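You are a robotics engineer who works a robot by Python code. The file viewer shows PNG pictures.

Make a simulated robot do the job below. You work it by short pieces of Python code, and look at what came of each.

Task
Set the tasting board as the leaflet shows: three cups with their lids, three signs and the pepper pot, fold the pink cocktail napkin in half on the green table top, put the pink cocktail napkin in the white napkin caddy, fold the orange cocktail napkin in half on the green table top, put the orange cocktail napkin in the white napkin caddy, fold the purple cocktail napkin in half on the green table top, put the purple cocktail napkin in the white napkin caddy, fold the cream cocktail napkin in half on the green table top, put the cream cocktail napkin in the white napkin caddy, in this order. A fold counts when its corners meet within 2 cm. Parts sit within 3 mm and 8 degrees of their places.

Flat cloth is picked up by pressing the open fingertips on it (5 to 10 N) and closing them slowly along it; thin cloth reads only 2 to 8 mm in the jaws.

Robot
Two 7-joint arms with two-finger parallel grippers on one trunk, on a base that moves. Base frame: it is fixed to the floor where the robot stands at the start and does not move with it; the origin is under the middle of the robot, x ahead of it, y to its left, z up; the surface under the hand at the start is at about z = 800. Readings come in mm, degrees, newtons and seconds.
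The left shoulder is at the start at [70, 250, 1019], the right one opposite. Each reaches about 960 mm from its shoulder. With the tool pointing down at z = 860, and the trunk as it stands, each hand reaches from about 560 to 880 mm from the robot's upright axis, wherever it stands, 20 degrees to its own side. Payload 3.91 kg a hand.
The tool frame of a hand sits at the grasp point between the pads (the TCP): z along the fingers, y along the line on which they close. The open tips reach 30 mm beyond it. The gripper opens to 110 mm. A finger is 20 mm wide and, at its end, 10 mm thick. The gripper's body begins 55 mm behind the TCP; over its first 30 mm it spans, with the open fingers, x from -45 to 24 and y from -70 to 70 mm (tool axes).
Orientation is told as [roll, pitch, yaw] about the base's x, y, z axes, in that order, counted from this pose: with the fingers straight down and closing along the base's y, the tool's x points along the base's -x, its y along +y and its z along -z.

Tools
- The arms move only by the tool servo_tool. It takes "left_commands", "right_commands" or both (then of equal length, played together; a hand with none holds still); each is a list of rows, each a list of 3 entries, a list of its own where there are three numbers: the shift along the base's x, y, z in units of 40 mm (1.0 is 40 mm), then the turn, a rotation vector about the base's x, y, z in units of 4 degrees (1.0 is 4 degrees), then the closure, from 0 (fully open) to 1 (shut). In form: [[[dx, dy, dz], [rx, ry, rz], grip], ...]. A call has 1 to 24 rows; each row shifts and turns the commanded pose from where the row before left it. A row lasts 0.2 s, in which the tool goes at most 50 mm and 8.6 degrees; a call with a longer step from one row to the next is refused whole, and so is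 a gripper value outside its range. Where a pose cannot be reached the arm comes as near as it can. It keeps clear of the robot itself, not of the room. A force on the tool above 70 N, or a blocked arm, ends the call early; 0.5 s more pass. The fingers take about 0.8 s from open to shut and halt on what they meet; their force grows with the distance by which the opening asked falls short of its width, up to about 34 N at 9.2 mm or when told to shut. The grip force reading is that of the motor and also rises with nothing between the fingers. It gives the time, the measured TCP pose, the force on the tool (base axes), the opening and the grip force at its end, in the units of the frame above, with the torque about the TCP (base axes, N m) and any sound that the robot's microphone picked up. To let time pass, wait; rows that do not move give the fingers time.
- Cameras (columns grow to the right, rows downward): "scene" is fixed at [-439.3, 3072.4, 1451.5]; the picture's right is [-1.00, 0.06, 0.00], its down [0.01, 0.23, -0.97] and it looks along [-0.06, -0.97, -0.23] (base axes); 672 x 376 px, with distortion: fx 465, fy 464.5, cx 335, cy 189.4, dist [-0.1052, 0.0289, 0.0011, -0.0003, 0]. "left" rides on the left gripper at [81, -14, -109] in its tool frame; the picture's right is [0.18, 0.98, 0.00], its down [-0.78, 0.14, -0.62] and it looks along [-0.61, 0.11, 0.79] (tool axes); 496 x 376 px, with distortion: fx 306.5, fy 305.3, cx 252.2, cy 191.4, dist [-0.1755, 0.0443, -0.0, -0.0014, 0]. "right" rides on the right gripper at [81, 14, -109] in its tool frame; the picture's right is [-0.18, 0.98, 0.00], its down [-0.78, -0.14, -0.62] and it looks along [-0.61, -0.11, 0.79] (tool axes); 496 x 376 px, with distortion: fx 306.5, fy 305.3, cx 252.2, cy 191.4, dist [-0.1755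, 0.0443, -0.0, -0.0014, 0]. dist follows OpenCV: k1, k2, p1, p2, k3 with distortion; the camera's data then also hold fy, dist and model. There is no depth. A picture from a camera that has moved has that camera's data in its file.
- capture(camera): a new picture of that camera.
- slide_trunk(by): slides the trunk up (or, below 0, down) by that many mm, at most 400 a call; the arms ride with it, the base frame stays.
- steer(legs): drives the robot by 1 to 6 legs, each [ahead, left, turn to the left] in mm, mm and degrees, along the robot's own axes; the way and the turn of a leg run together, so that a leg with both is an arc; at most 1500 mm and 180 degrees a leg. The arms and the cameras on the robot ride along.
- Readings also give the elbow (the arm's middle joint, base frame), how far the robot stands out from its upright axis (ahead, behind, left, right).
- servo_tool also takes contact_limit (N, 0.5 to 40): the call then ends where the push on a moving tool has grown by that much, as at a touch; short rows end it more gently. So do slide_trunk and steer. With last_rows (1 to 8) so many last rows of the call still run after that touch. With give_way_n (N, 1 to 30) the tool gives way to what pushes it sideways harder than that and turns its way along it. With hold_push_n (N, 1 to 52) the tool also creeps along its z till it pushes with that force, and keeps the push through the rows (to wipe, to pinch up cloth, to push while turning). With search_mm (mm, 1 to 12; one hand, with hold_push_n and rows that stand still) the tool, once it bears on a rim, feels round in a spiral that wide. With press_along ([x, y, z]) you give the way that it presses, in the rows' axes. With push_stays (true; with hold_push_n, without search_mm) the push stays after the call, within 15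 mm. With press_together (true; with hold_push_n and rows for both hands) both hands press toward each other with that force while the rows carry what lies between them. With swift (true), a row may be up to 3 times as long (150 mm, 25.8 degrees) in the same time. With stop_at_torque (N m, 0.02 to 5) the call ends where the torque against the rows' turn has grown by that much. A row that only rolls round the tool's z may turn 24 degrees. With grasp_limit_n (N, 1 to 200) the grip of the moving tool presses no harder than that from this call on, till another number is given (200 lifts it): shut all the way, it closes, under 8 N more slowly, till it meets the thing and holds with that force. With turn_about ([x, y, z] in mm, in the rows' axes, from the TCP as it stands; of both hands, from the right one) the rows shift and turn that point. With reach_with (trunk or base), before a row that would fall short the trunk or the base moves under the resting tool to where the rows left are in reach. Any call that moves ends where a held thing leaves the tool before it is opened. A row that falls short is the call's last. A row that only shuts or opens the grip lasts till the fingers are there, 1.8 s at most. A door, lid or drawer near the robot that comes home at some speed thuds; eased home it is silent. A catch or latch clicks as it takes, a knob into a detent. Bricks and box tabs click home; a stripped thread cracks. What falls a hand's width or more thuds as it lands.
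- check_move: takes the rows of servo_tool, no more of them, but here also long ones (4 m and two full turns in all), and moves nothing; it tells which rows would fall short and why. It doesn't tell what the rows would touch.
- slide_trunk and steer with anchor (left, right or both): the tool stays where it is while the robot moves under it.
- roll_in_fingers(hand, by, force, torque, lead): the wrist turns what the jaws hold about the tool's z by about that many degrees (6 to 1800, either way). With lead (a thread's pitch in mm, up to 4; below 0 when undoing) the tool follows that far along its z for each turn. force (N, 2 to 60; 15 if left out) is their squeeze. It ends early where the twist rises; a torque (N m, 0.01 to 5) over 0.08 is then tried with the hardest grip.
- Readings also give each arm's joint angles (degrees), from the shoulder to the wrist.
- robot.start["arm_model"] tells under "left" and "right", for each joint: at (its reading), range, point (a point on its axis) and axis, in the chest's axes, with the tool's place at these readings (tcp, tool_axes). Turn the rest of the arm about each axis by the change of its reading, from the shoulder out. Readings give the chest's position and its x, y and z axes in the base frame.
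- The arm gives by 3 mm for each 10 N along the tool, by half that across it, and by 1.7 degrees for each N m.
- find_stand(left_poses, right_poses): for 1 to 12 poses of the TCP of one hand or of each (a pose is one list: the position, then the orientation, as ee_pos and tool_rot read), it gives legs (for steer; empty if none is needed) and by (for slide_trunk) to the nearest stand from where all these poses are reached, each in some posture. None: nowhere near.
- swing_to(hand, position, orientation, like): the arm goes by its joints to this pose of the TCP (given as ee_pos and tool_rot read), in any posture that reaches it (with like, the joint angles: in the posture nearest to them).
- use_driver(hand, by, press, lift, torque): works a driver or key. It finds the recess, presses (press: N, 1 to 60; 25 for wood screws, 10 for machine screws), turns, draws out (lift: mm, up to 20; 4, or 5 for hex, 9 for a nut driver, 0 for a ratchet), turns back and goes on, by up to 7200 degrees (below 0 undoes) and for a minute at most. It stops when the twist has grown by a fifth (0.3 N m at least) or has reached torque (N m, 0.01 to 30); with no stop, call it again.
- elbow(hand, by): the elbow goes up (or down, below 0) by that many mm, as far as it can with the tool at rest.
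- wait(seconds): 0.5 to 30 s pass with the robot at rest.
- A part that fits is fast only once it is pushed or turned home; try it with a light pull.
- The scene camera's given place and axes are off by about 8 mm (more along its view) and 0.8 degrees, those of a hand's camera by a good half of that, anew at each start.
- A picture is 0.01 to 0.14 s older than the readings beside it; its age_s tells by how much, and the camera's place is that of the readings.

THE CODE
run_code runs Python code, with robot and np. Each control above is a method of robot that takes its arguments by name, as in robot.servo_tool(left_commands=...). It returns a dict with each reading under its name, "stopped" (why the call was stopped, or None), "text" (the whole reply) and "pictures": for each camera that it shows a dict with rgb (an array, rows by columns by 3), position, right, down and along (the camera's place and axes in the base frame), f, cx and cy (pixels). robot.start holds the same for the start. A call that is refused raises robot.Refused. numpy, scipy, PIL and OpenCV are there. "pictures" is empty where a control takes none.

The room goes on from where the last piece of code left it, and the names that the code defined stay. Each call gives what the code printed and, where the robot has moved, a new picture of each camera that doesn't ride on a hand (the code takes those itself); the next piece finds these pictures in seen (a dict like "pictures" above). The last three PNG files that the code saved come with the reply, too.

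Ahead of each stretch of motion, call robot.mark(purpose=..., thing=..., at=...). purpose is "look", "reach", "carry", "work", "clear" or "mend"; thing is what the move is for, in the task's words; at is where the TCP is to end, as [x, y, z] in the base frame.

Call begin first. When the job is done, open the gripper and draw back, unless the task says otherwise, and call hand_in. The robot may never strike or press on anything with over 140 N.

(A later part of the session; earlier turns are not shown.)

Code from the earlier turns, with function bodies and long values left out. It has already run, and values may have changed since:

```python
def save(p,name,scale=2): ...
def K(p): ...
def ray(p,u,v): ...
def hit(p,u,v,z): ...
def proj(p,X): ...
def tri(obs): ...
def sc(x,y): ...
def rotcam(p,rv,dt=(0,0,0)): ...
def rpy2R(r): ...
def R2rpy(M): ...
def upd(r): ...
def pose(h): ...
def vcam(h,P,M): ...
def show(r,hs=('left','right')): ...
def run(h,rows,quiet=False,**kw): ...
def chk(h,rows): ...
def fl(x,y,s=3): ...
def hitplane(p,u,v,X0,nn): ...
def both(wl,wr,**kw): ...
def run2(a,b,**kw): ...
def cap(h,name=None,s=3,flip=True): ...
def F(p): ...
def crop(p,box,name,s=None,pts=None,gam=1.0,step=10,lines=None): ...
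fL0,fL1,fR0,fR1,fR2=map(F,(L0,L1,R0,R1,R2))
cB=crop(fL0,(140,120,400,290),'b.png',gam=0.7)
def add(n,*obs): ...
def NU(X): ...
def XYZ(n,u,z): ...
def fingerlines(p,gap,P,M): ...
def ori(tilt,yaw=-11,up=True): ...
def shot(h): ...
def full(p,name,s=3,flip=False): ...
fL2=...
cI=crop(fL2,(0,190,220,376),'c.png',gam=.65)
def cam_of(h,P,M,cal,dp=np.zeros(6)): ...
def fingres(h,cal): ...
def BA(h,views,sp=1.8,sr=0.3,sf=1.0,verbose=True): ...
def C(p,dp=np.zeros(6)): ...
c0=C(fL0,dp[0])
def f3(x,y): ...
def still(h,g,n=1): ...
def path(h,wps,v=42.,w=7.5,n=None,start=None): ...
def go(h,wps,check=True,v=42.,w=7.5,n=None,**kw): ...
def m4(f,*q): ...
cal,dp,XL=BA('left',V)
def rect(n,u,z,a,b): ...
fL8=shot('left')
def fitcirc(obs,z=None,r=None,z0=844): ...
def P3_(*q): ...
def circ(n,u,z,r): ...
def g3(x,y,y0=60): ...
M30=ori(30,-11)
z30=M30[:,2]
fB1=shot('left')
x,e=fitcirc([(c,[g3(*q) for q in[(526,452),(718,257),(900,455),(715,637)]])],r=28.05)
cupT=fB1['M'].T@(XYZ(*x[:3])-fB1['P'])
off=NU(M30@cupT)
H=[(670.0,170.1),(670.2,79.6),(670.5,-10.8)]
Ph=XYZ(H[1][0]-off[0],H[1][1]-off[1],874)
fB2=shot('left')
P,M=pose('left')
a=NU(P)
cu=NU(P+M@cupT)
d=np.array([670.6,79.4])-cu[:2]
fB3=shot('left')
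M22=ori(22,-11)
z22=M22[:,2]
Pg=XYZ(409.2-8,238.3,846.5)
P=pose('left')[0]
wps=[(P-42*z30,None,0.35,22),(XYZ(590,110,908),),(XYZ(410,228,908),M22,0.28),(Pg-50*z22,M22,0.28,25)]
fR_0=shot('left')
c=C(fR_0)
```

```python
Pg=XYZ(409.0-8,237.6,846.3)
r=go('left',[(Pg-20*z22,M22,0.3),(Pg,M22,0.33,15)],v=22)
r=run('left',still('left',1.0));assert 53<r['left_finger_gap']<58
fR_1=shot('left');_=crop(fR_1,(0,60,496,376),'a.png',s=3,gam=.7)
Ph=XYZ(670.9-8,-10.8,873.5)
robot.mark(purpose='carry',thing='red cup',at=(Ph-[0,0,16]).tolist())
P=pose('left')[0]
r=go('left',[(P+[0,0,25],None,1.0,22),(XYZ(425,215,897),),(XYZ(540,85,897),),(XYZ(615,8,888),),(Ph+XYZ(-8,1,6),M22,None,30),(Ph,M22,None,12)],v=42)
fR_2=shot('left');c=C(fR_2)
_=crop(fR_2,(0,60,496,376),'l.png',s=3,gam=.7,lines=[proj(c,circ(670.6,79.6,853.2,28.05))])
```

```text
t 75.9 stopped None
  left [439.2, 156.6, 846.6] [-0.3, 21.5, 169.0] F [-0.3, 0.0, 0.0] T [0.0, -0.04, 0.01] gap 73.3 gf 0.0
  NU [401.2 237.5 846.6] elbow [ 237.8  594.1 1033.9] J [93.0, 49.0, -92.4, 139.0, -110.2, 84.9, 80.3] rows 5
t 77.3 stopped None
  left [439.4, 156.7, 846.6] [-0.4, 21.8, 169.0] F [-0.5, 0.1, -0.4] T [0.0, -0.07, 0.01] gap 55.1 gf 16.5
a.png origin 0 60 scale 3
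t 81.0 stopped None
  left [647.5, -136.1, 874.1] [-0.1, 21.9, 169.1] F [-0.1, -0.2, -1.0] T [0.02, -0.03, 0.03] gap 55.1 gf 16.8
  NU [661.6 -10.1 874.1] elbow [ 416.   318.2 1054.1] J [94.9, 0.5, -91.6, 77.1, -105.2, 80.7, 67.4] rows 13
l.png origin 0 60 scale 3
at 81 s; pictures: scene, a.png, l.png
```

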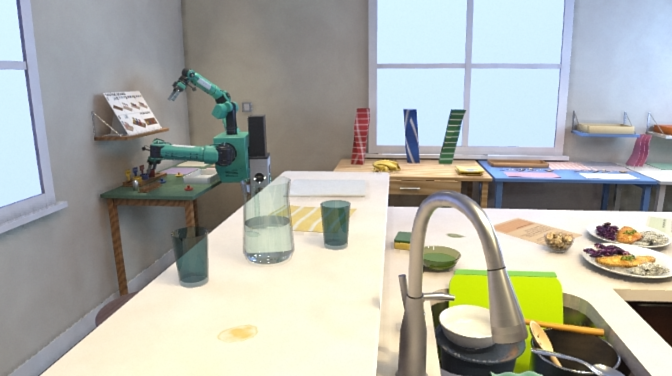

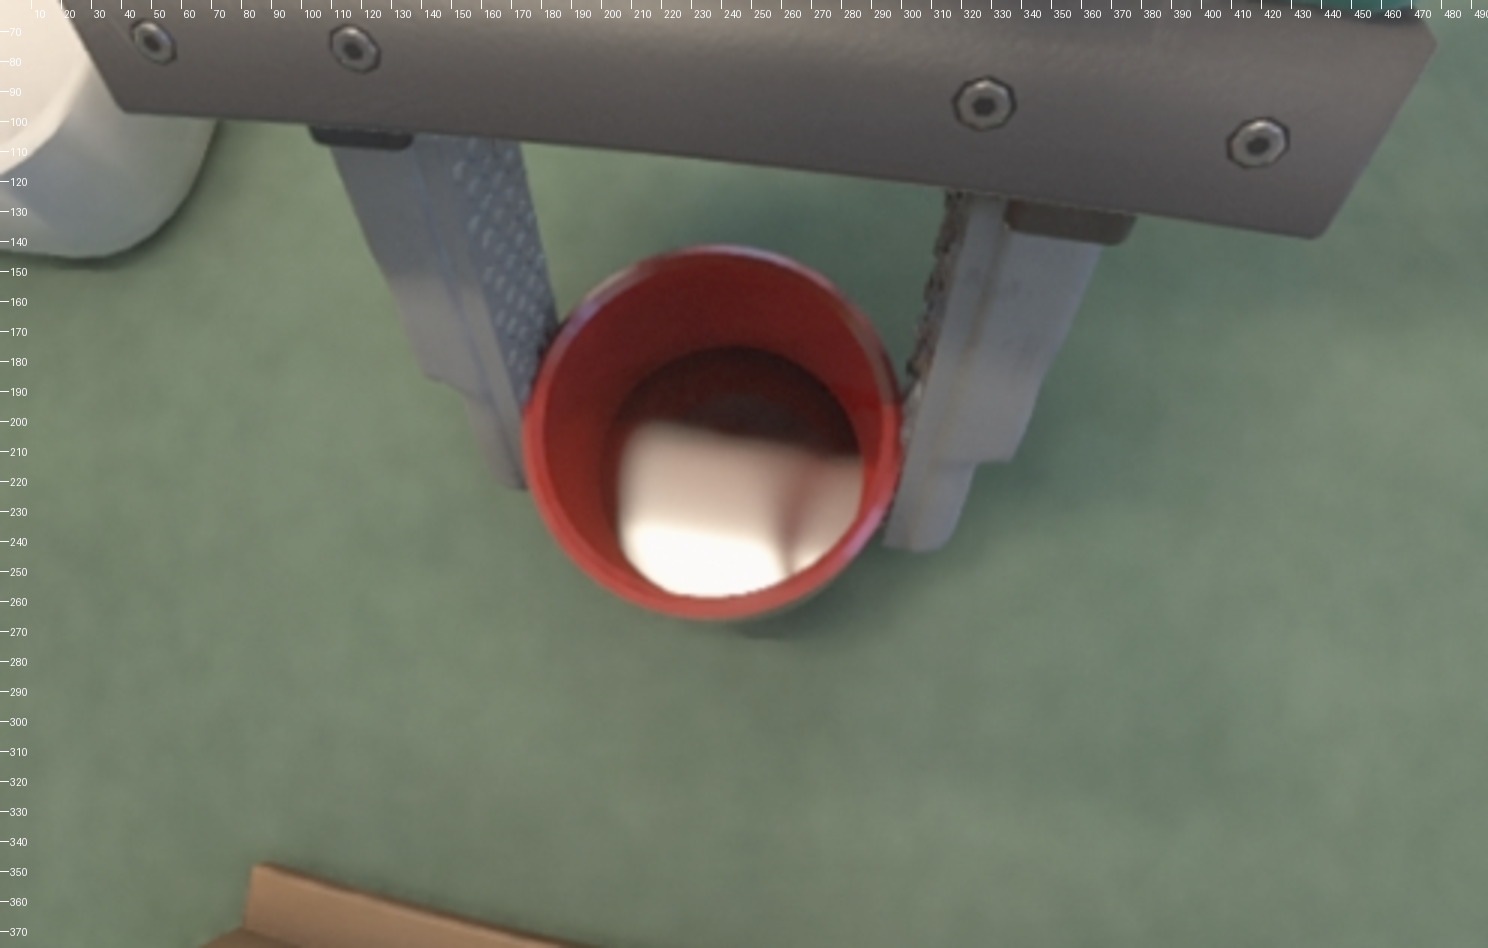

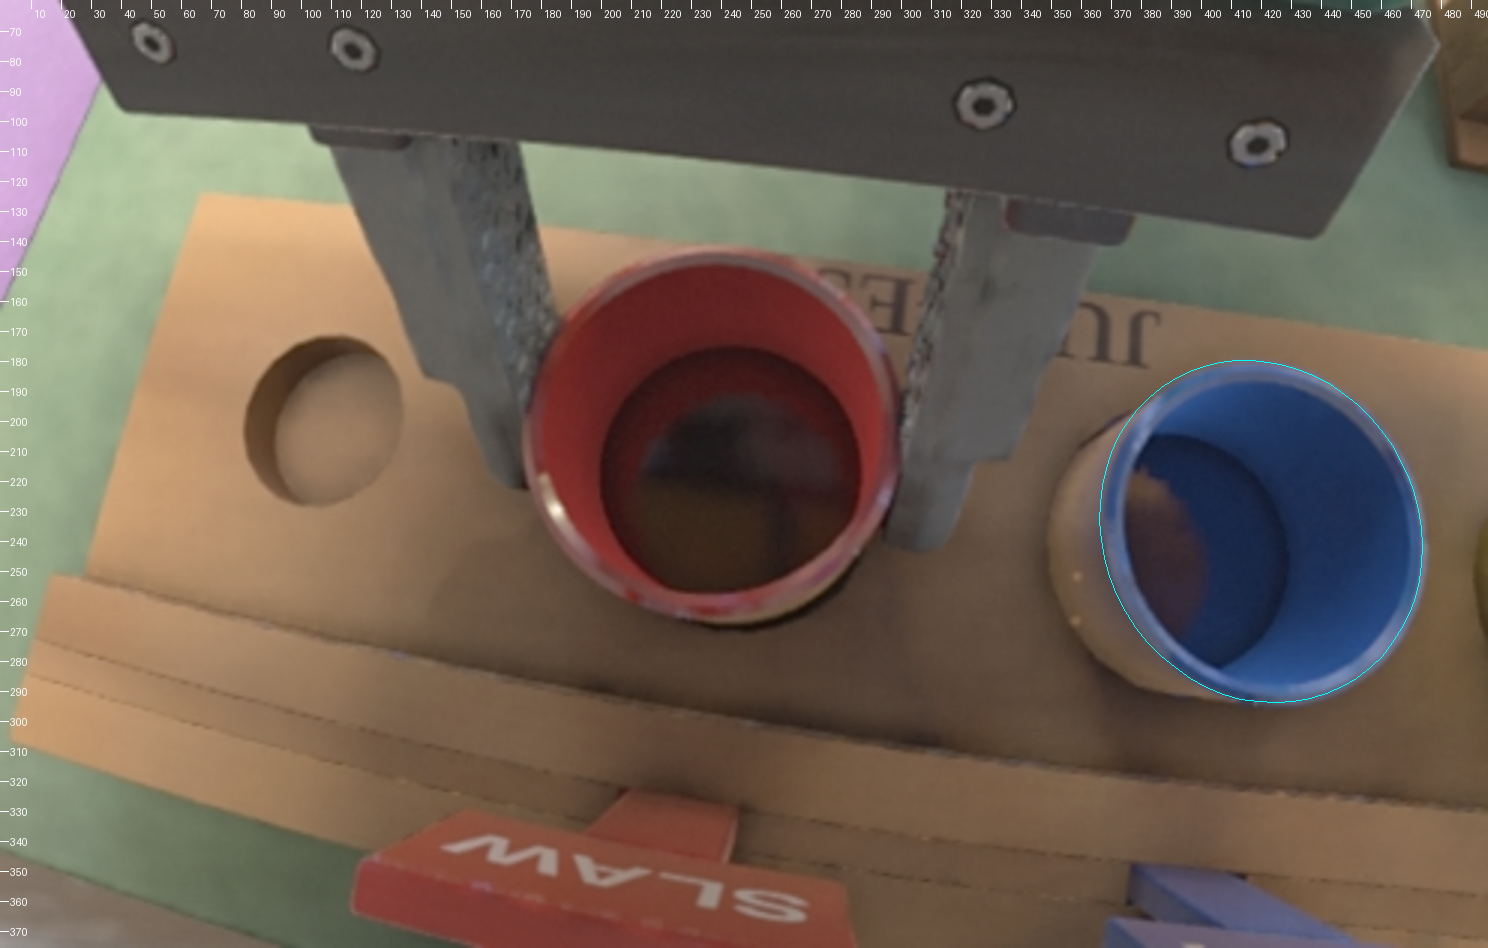

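```python
x,e=fitcirc([(C(fR_1),[g3(*q) for q in[(522,432),(717,243),(903,430),(712,620)]])],r=28.05);print(x,e)
cupT=fR_1['M'].T@(XYZ(*x[:3])-fR_1['P'])
h4,e=fitcirc([(c,[g3(*q) for q in[(243,430),(335,335),(404,405),(312,507),(275,358),(375,474)]])],z=818.5);print('h4',h4,e)
print('blue',fitcirc([(c,[g3(*q) for q in[(1102,520),(1245,361),(1427,552),(1278,706)]])],z=853.2))
P,M=pose('left');a=NU(P);cu=NU(P+M@cupT);d=np.array([(h4[0]+670.9)/2,h4[1]+90.4])-cu[:2];print(cu,d)
assert np.abs(d).max()<3
r=go('left',[(XYZ(a[0]+d[0],a[1]+d[1],869),None,None,3),(XYZ(a[0]+d[0],a[1]+d[1],850),None,None,5)],contact_limit=4)
P,M=pose('left');print(NU(P+M@cupT))
fR_3=shot('left');_=crop(fR_3,(0,60,496,376),'l.png',s=2,gam=.7)
```

```text
[409.9 237.4 842.5  28.1] 0.2360337089304103
h4 [ 670.7 -100.9  818.5   19.2] 0.43876020591999776
blue (array([670.9,  80.3, 853.2,  28.3]), np.float64(0.006894734754471443))
[670.  -10.3 870.1] [ 0.8 -0.2]
t 82.8 stopped stopped in row 6 (left hand): the force on the tool changed by as much as was asked; the commanded pose now lies on the row's line, as far along as the tool got
  left [648.6, -136.9, 857.6] [-0.1, 21.9, 169.1] F [-0.6, -0.5, -0.1] T [0.0, -0.12, 0.02] gap 55.1 gf 16.7
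  NU [662.8 -10.6 857.6] elbow [ 415.8  318.2 1044.9] J [93.7, 0.4, -92.4, 77.0, -106.2, 79.7, 67.7] rows 7
[671.3 -10.9 853.6]
l.png origin 0 60 scale 2
at 83 s; pictures: scene, l.png
```

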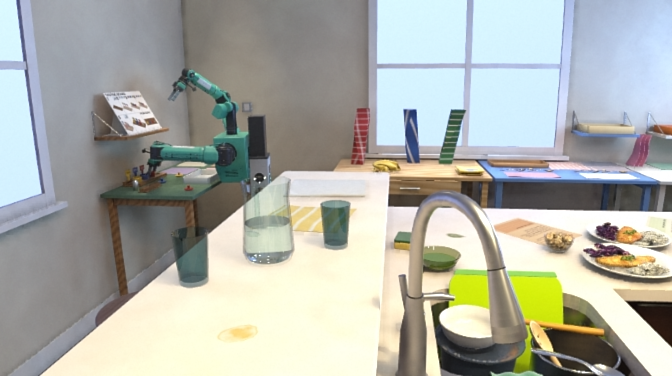

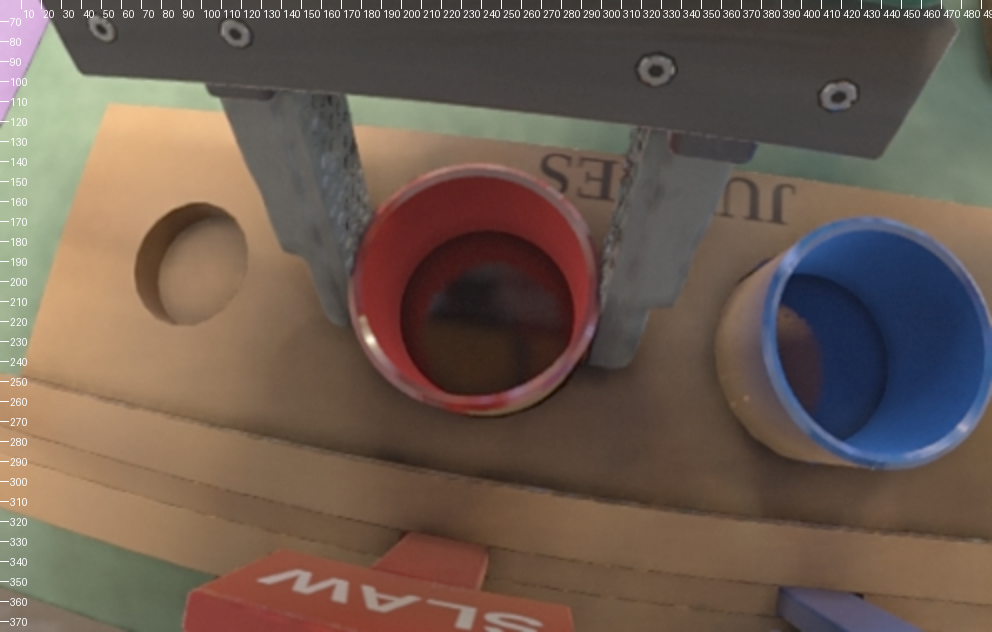

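```python
M40=ori(40,-11);z40=M40[:,2]
print(NU(hit(c0,495-123,375-33,825)))
Pg=XYZ(527-13.6,-147,837.5)
P=pose('left')[0]
wps=[(P-18*z22,ori(24),0.35,18),(XYZ(642,-10.6,893),ori(29),0.35,22),(XYZ(590,-45,903),ori(35),0.45),(XYZ(495,-135,892),M40,0.62),(Pg-50*z40,M40,0.62,25)]
chk('left',path('left',wps+[(Pg,)]))
robot.mark(purpose='clear',thing='red cup',at=XYZ(642,-10.6,893).tolist())
r=run('left',still('left',0.35),quiet=True)
robot.mark(purpose='reach',thing='yellow lid',at=Pg.tolist())
r=go('left',wps,v=42)
fD0=shot('left');c=C(fD0)
_=crop(fD0,(0,60,496,376),'l.png',s=3,gam=.7)
```

```text
[ 524.8 -144.4  825. ]
every row is in reach
t 85.7 stopped None
  left [444.2, -236.4, 876.7] [-0.2, 39.9, 168.8] F [-0.3, -0.3, -0.1] T [0.03, -0.04, 0.05] gap 41.8 gf 0.0
  NU [ 481.1 -147.3  876.7] elbow [ 414.6  215.2 1078.1] J [99.2, -14.3, -95.2, 100.1, -121.5, 91.1, 105.0] rows 10
l.png origin 0 60 scale 3
at 86 s; pictures: scene, l.png
```

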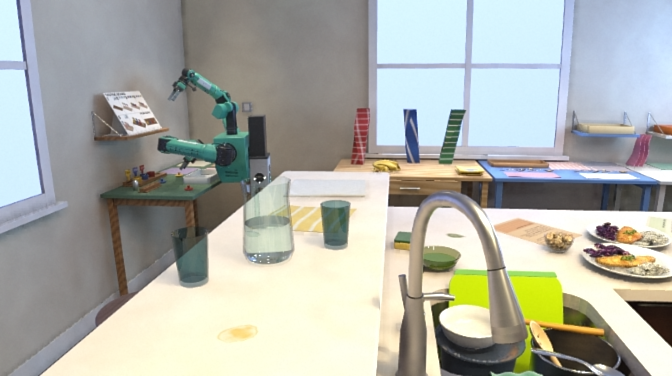

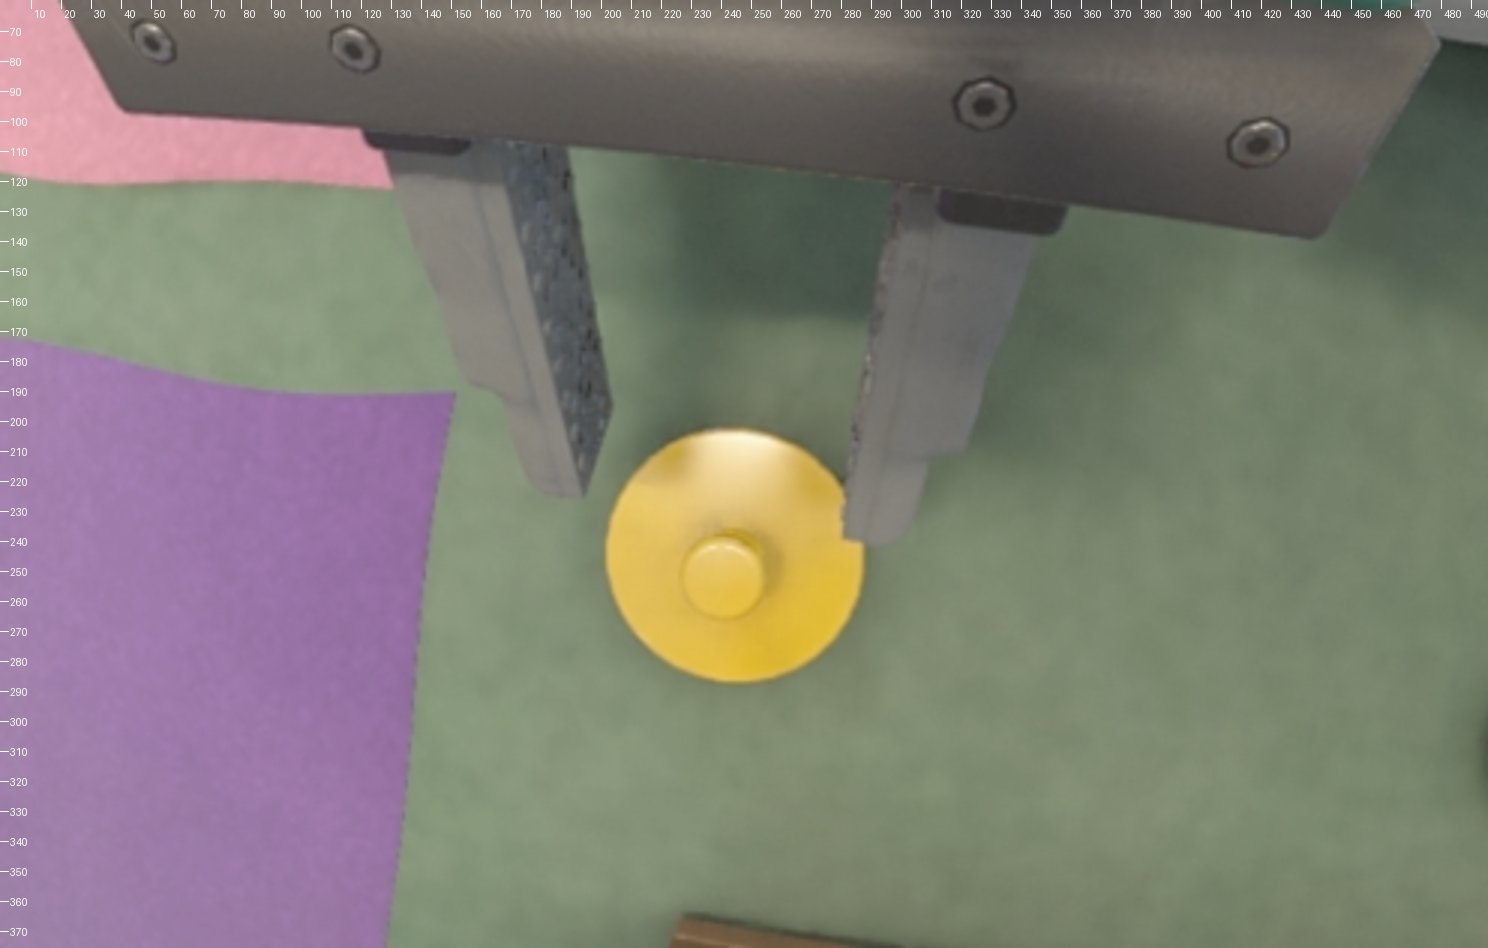

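```python
c2=C(fL2,dp[2]);c8=C(fL8);c0=C(fL0,dp[0])
def h8(x,y): return g3(x,y,100)
print('disc',fitcirc([(c2,[cI(*q) for q in[(151,185),(243,60),(390,225),(292,350)]]),(c8,[h8(*q) for q in[(208,380),(285,289),(389,402),(312,494)]]),(c0,[cB(*q) for q in[(221,765),(338,655),(443,755)]])],z0=806))
print('knob',fitcirc([(c2,[cI(*q) for q in[(159,228),(190,187),(233,235),(200,275)]]),(c8,[h8(*q) for q in[(224,408),(250,377),(280,415),(256,445)]])],z0=825))
c=C(fD0)
print('ydisc',fitcirc([(c,[g3(*q) for q in[(605,555),(733,428),(865,562),(738,683)]])],z=806))
print('ydisc',fitcirc([(c,[g3(*q) for q in[(605,555),(733,428),(865,562),(738,683)]])],r=28.05,z0=806))
print('yknob',fitcirc([(c,[g3(*q) for q in[(682,580),(723,537),(765,580),(724,620)]])],z=825))
_=crop(fL2,(20,190,90,270),'a.png',gam=.7)
```

```text
disc (array([546.9,  69.9, 804.4,  29.2]), np.float64(0.7705097007820108))
knob (array([548.6,  66. , 819.1,   8.9]), np.float64(1.0057619747629243))
ydisc (array([ 526.7, -147. ,  806. ,   29.2]), np.float64(0.03420897424158653))
ydisc (array([ 524.8, -146.4,  813.8,   28.1]), np.float64(0.03284364498851744))
yknob (array([ 526.7, -146.9,  825. ,    8.6]), np.float64(0.08503918123390442))
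a.png origin 20 190 scale 13
at 86 s; pictures: a.png
```

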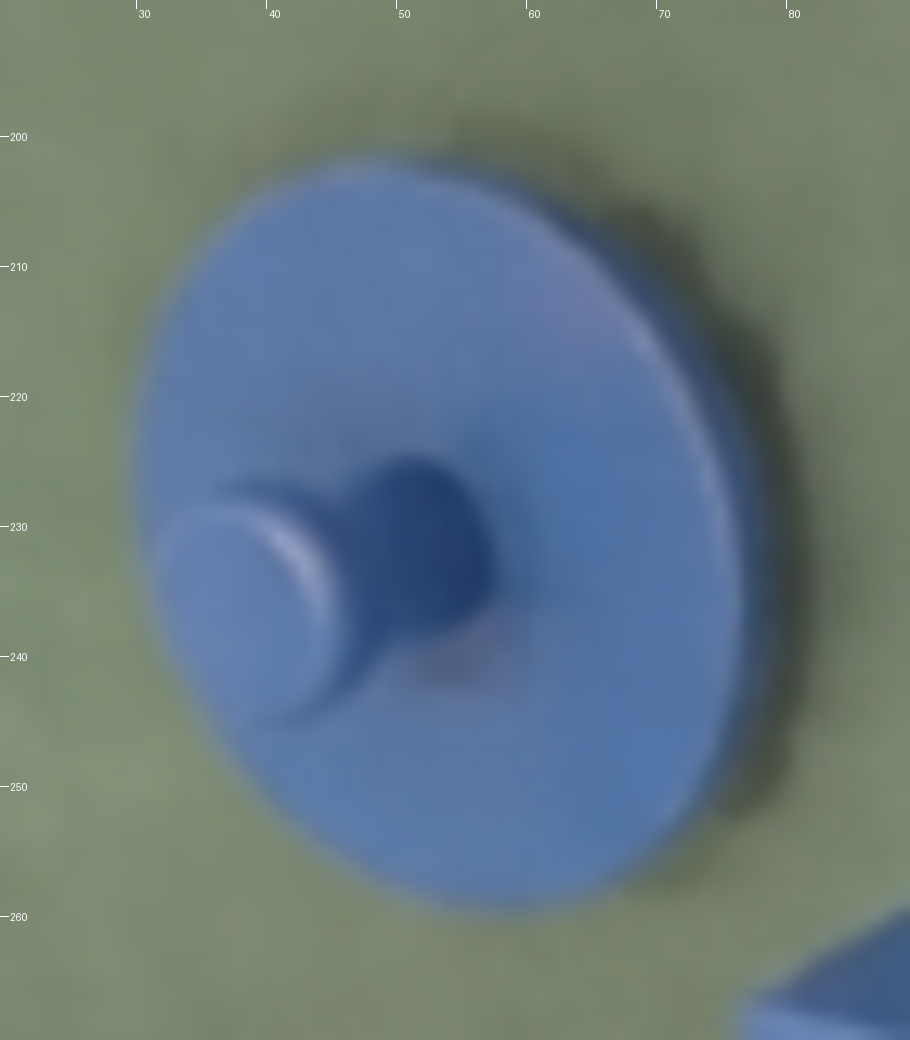

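```python
for nm,q in dict(top=(37.7,236.6),base=(51.5,231.5)).items():
    o,d=ray(c2,*q);A=XYZ(546.9,69.9,0);t=((A-o)[:2]@d[:2])/(d[:2]@d[:2]);print(nm,NU(o+t*d))
Pg=XYZ(526.7-13.6,-147,839.5)
r=go('left',[(Pg-18*z40,M40,0.64),(Pg,M40,0.68,12)],v=22)
fD1=shot('left');_=crop(fD1,(100,100,400,300),'a.png',gam=.7)
```

```text
top [546.6  69.7 824.4]
base [546.4  69.7 805.8]
t 87.3 stopped None
  left [476.1, -242.4, 838.6] [-0.1, 40.1, 168.9] F [-0.7, -0.4, -0.3] T [0.01, -0.11, 0.05] gap 34.8 gf 0.0
  NU [ 513.6 -147.1  838.6] elbow [ 417.5  216.6 1056.1] J [96.0, -14.2, -99.2, 95.6, -125.1, 86.5, 103.2] rows 5
a.png origin 100 100 scale 4
at 87 s; pictures: scene, a.png
```

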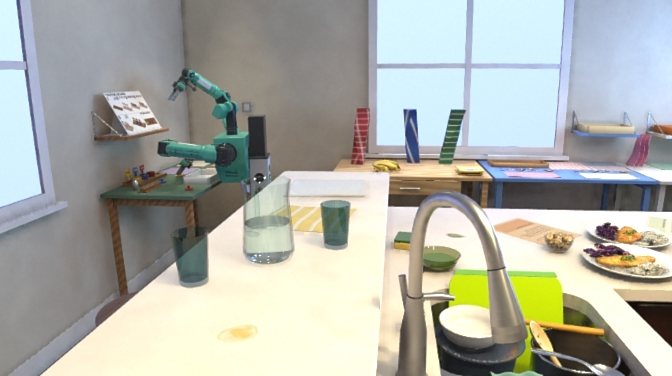

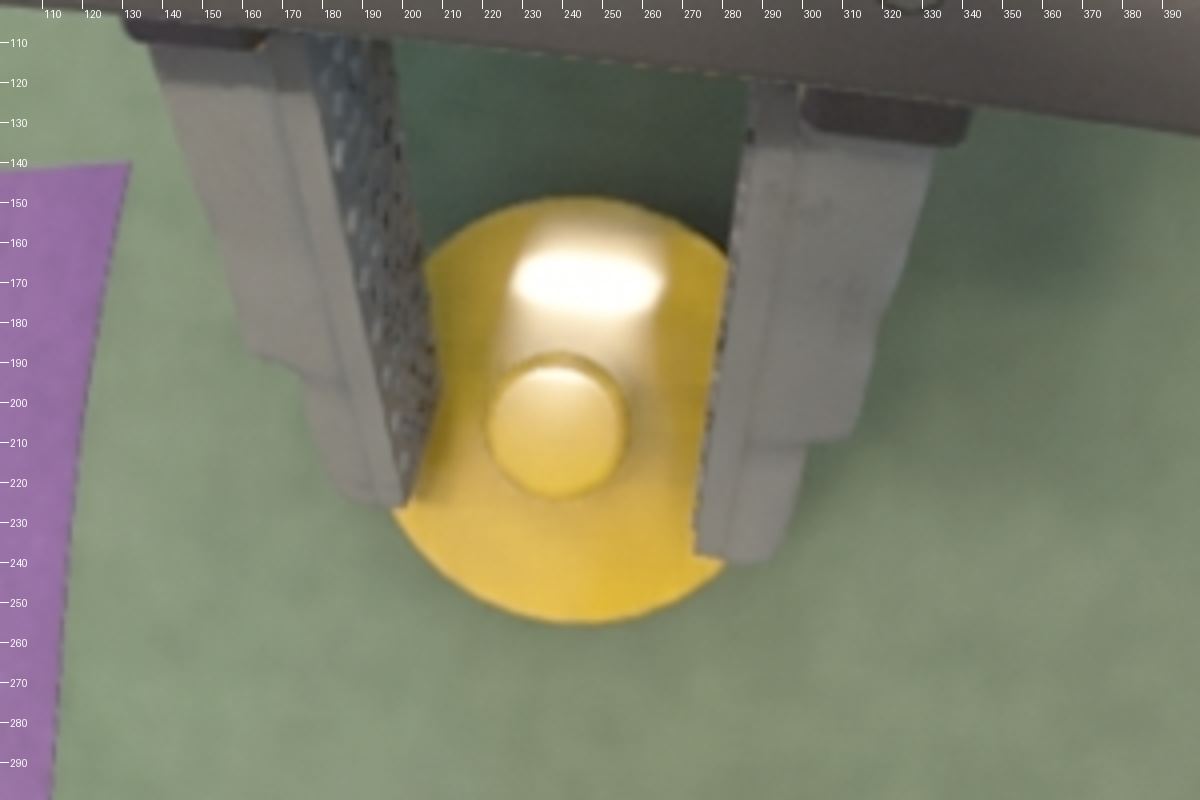

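```python
r=run('left',still('left',1.0),grasp_limit_n=25);assert 12<r['left_finger_gap']<20
fD2=shot('left');cP=crop(fD2,(160,130,330,280),'a.png',gam=.7)
Ph=XYZ(670.0-13.4,170.1,901)
robot.mark(purpose='carry',thing='yellow lid',at=(Ph-[0,0,12]).tolist())
P=pose('left')[0]
r=go('left',[(P+[0,0,20],None,1.0,20),(XYZ(530,-110,895),),(XYZ(600,110,910),),(Ph+XYZ(-10,-6,4),M40,None,35),(Ph,M40,None,12)],v=44)
fD3=shot('left');c=C(fD3)
_=crop(fD3,(0,60,496,376),'l.png',s=3,gam=.7,lines=[proj(c,circ(670.9,80.0,853.2,28.05))])
```

```text
t 88.7 stopped None
  left [475.9, -242.2, 838.7] [-0.3, 39.9, 168.7] F [-0.4, -0.7, -0.1] T [-0.03, -0.11, 0.01] gap 16.6 gf 20.6
a.png origin 160 130 scale 7
t 92.1 stopped None
  left [676.7, 40.8, 901.2] [0.4, 40.2, 169.5] F [-0.5, -0.1, -1.0] T [-0.01, -0.07, 0.03] gap 16.6 gf 19.9
  NU [656.5 169.2 901.2] elbow [ 344.2  488.5 1074.9] J [99.1, 27.0, -97.1, 101.7, -120.6, 69.2, 71.9] rows 12
l.png origin 0 60 scale 3
at 92 s; pictures: scene, a.png, l.png
```

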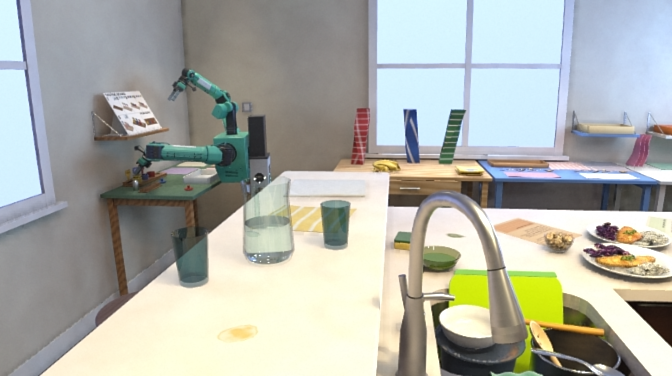

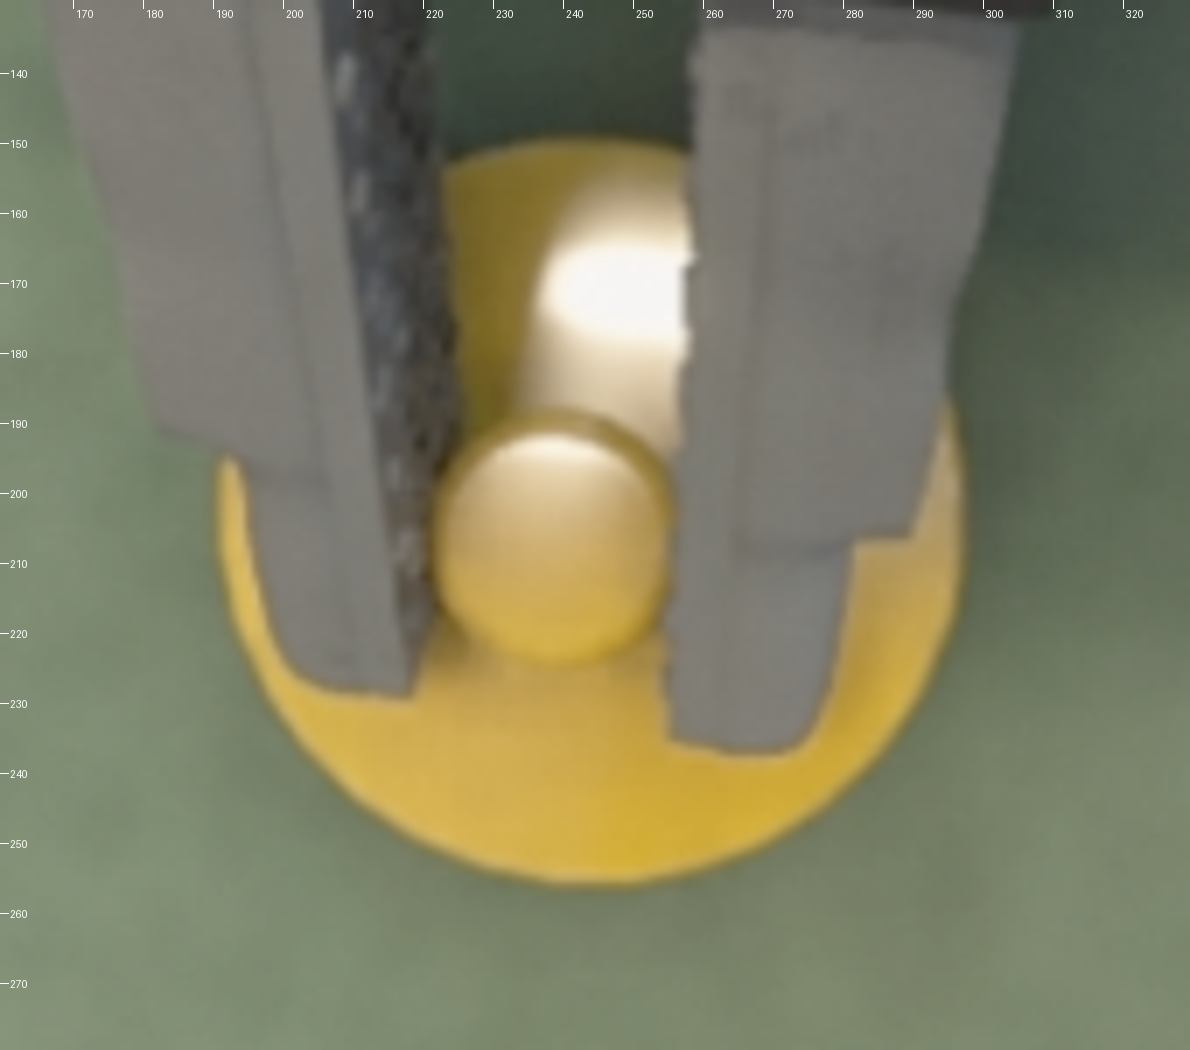

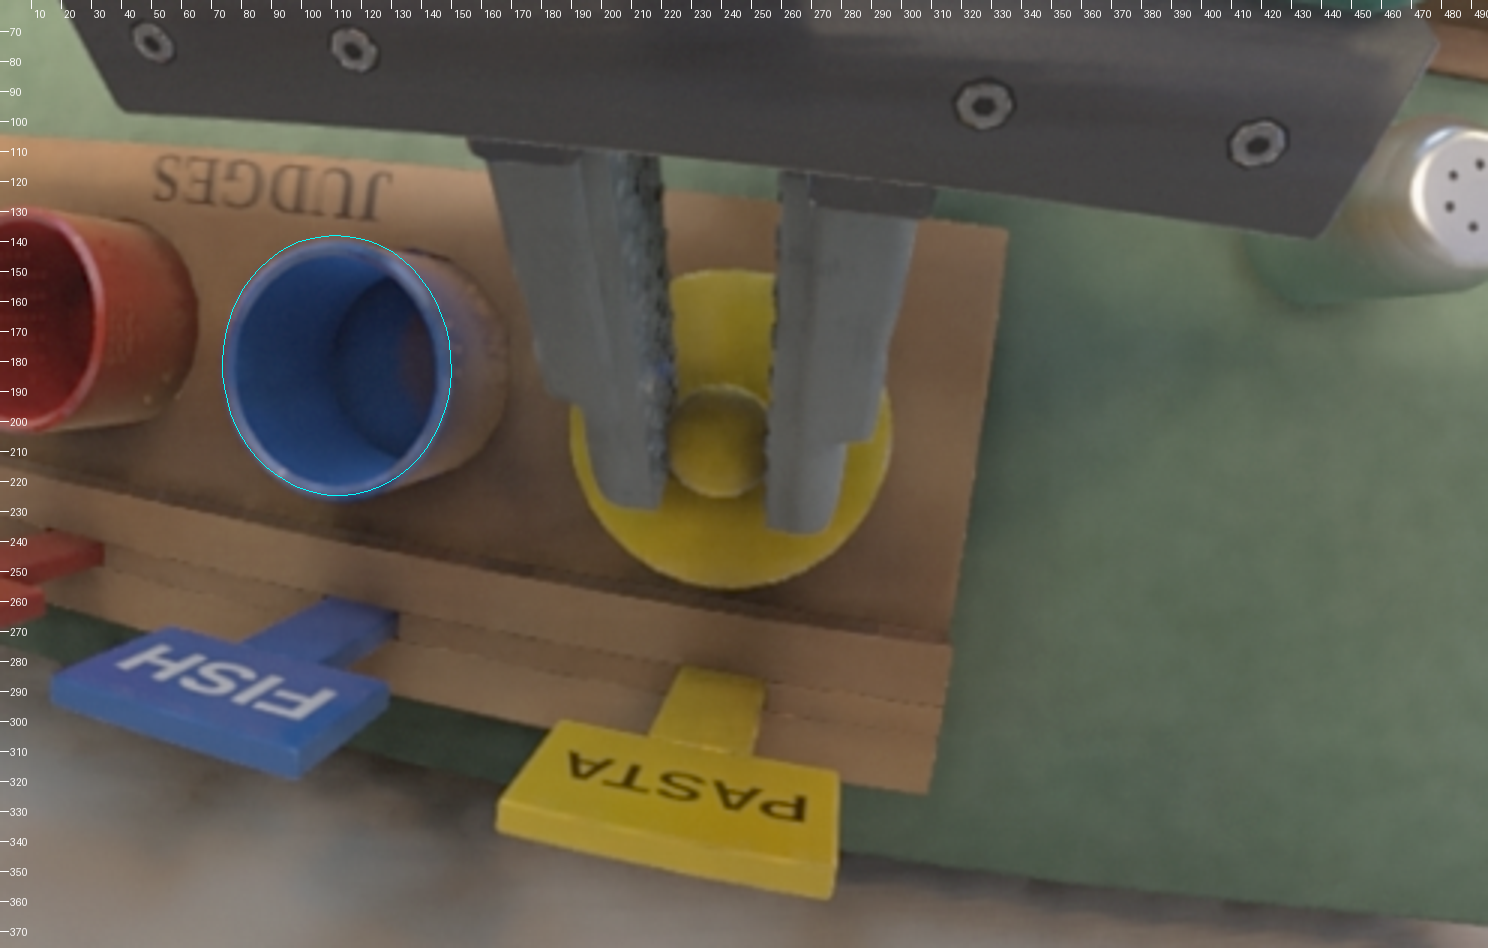

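```python
cb=C(fB2)
yc,e=fitcirc([(cb,[g3(*q) for q in[(1112,520),(1272,359),(1433,530),(1275,703)]])],z=853.2);print('yellow cup in B2',yc,e,'corner',NU(hit(cb,*g3(1440,315),818.5)))
bc,e=fitcirc([(c,[g3(*q) for q in[(225,370),(335,239),(452,368),(338,500)]])],z=853.2);print('blue now',bc,e)
print('corners now',NU(hit(c,*g3(1008,229),818.5)),NU(hit(c,*g3(928,794),829)),NU(hit(c,*g3(952,647),829)))
x,e=fitcirc([(C(fD2),[cP(*q) for q in[(217,500),(585,137),(967,520),(590,887),(300,745),(880,750)]])],z=805.5);print(x,e)
lidT=fD2['M'].T@(XYZ(*x[:3])-fD2['P'])
P,M=pose('left');print('lid now',NU(P+M@lidT))
print(fitcirc([(c,[g3(*q) for q in[(570,430),(728,268),(892,435),(730,590)]])],z=NU(P+M@lidT)[2]))
```

```text
yellow cup in B2 [670.6 170.5 853.2  28.1] 0.03479759675108696 corner [619.9 222.2 818.5]
blue now [671.8  80.7 853.2  27.9] 0.1887175292984402
corners now [620.5 220.3 818.5] [751.3 221.  829. ] [715.5 220.3 829. ]
[ 526.8 -147.3  805.5   29.1] 0.14495823853480516
lid now [670.1 168.6 868.1]
(array([670.2, 168.2, 868.1,  29.3]), np.float64(0.0013455683460534829))
at 92 s; pictures: none, as the robot has not moved
```

```python
a=NU(pose('left')[0]);d=[1.0,2.2]
r=go('left',[(XYZ(a[0]+d[0],a[1]+d[1],897),None,None,3),(XYZ(a[0]+d[0],a[1]+d[1],882),None,None,3)],contact_limit=6)
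P,M=pose('left');print(NU(P+M@lidT));print(r['text'][-400:])
fD4=shot('left');_=crop(fD4,(0,60,496,376),'l.png',s=3,gam=.7)
```

```text
t 94.2 stopped stopped in row 8 (left hand): the force on the tool changed by as much as was asked; the commanded pose now lies on the row's line, as far along as the tool got
  left [678.1, 42.5, 888.9] [0.2, 40.5, 169.3] F [-0.2, -0.4, -0.5] T [0.01, -0.09, 0.03] gap 16.6 gf 20.0
  NU [657.5 171.1 888.9] elbow [ 344.9  489.8 1067. ] J [97.9, 27.2, -97.5, 101.8, -122.5, 68.6, 72.4] rows 9
[671.4 170.6 855.8]
trunk travel left (down, up): [-455.0, 485.0]
robot x, y, heading: [1.5, -2.0, -0.2]
stands out: [710.0, 290.0, 480.0, 550.0]
chest position: [3.8, -0.5, 1019.0]
chest axes: [[1.0, 0.0, -0.0035], [0.0, 1.0, 0.0004], [0.0035, -0.0004, 1.0]]
stopped in row 8 (left hand): the force on the tool changed by as much as was asked; the commanded pose now lies on the row's line, as far along as the tool got
l.png origin 0 60 scale 3
at 94 s; pictures: scene, l.png
```

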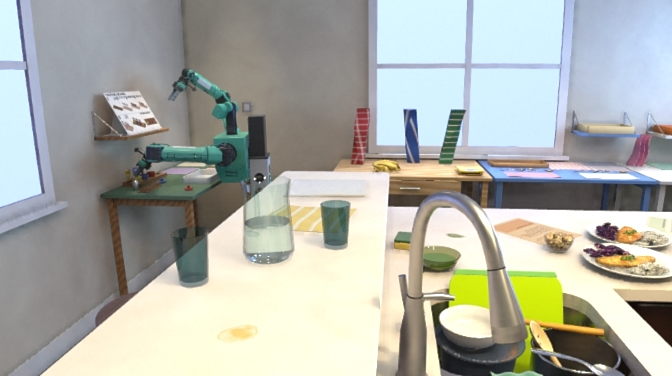

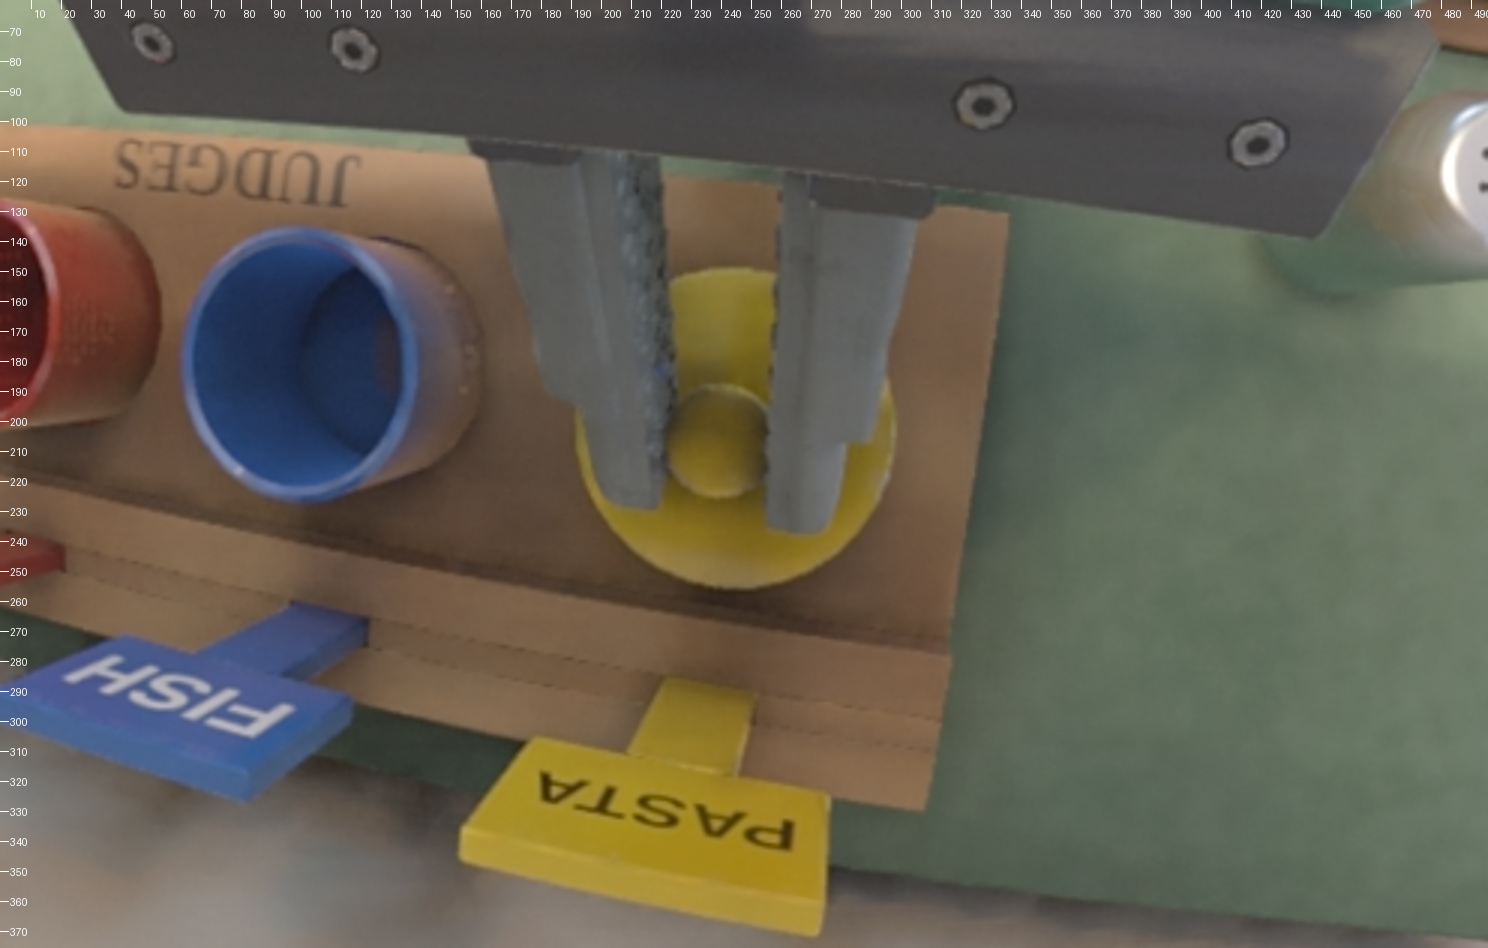

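```python
P=pose('left')[0]
Pg=XYZ(546.7-13.4,69.8,839)
robot.mark(purpose='clear',thing='yellow lid',at=(P-32*z40).tolist())
r=run('left',still('left',0.68),quiet=True)
robot.mark(purpose='reach',thing='blue lid',at=Pg.tolist())
r=go('left',[(P-32*z40,M40,0.68,20),(XYZ(590,140,912),),(XYZ(510,78,892),M40,0.64),(Pg-42*z40,M40,0.64,25)],v=42)
fE0=shot('left');c=C(fE0)
_=crop(fE0,(0,60,496,376),'l.png',s=3,gam=.7,lines=[proj(c,circ(546.7,69.8,805.5,29.15))])
```

```text
t 96.8 stopped None
  left [509.9, -28.9, 871.4] [0.3, 39.7, 169.2] F [-0.3, -0.8, -0.5] T [0.05, -0.07, 0.08] gap 37.7 gf 0.0
  NU [506.   68.9 871.4] elbow [ 376.6  436.8 1071. ] J [98.0, 18.3, -97.5, 122.4, -126.2, 85.0, 97.2] rows 8
l.png origin 0 60 scale 3
at 97 s; pictures: scene, l.png
```

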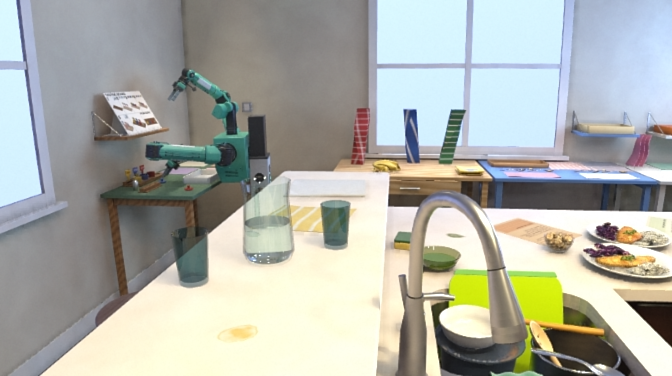

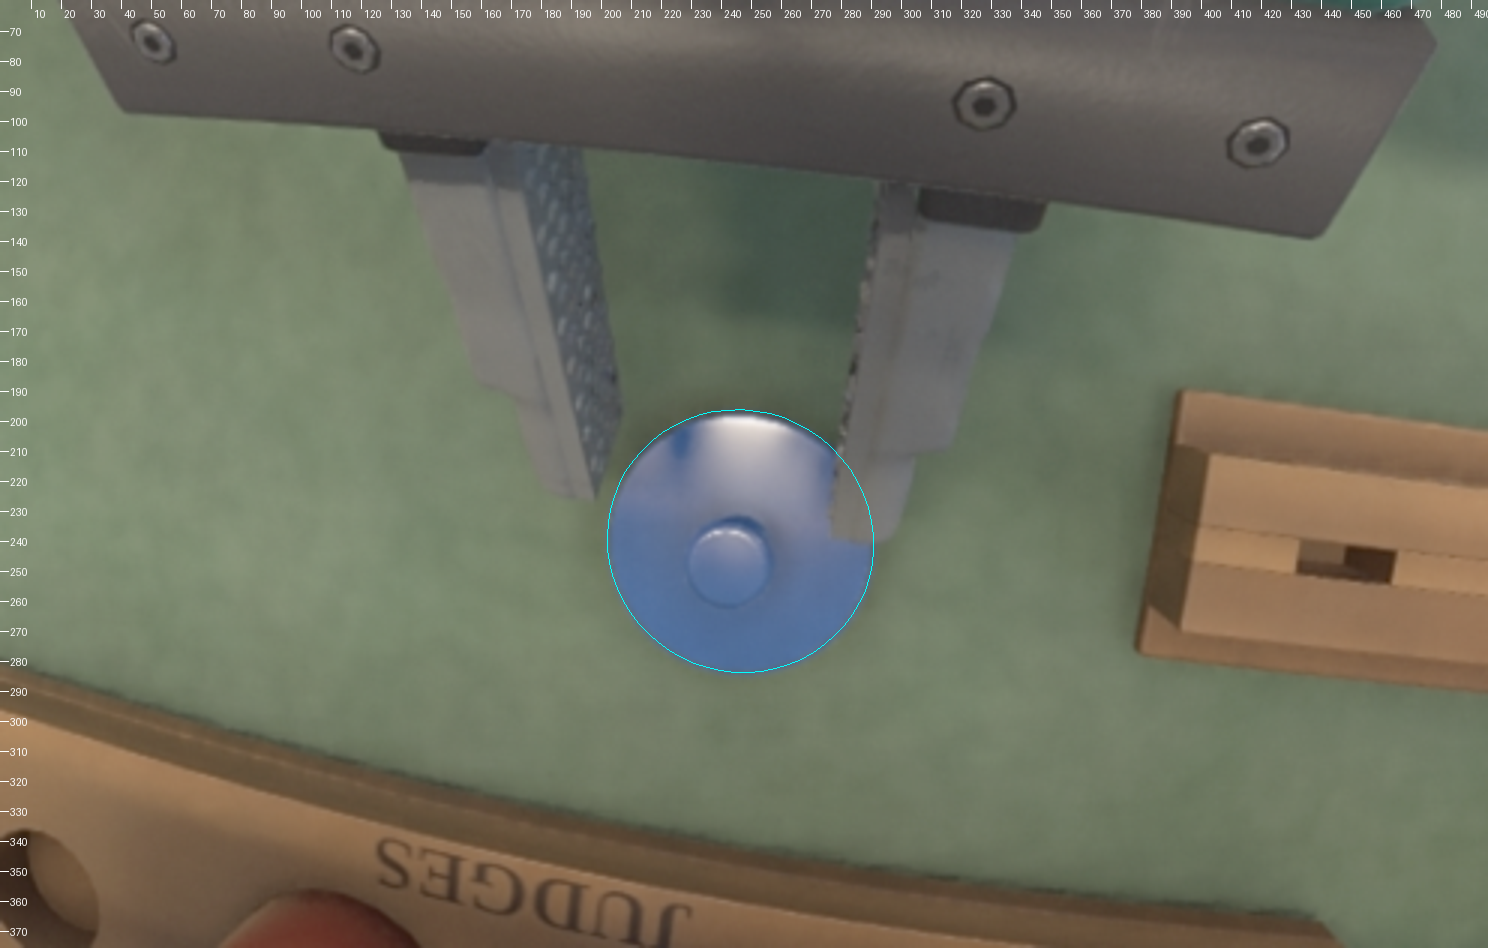

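```python
Pg=XYZ(547.0-13.4,69.6,839)
r=go('left',[(Pg-18*z40,M40,0.64),(Pg,M40,0.68,12)],v=22)
r=run('left',still('left',1.0));assert 12<r['left_finger_gap']<20
fE2=shot('left')
Ph=XYZ(671.8-13.4,80.5,901)
robot.mark(purpose='carry',thing='blue lid',at=(Ph-[0,0,12]).tolist())
P=pose('left')[0]
r=go('left',[(P+[0,0,20],None,1.0,20),(XYZ(555,72,895),),(XYZ(600,76,908),),(Ph+XYZ(-10,0,4),M40,None,35),(Ph,M40,None,12)],v=40)
fE3=shot('left');c=C(fE3)
_=crop(fE3,(0,60,496,376),'l.png',s=3,gam=.7,lines=[proj(c,circ(671.8,-10.2,853.4,28.05))])
```

```text
t 98.3 stopped None
  left [536.9, -33.7, 839.2] [-0.6, 39.9, 168.7] F [-0.4, -0.4, -0.2] T [0.03, -0.06, 0.05] gap 34.8 gf 0.0
  NU [533.5  69.4 839.2] elbow [ 380.5  431.6 1053.8] J [96.0, 17.4, -100.7, 117.8, -129.7, 81.5, 95.6] rows 5
t 99.7 stopped None
  left [537.9, -33.4, 839.5] [0.2, 40.3, 169.2] F [0.4, -1.2, 2.1] T [-0.06, -0.11, 0.04] gap 16.6 gf 20.0
t 102.1 stopped None
  left [661.3, -45.9, 900.2] [-0.3, 39.7, 168.9] F [-0.3, -0.5, -1.3] T [0.04, -0.08, 0.05] gap 16.6 gf 20.4
  NU [657.9  81.1 900.2] elbow [ 383.1  418.8 1078. ] J [98.9, 15.5, -96.4, 96.6, -120.8, 73.2, 76.9] rows 7
l.png origin 0 60 scale 3
at 102 s; pictures: scene, l.png
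```

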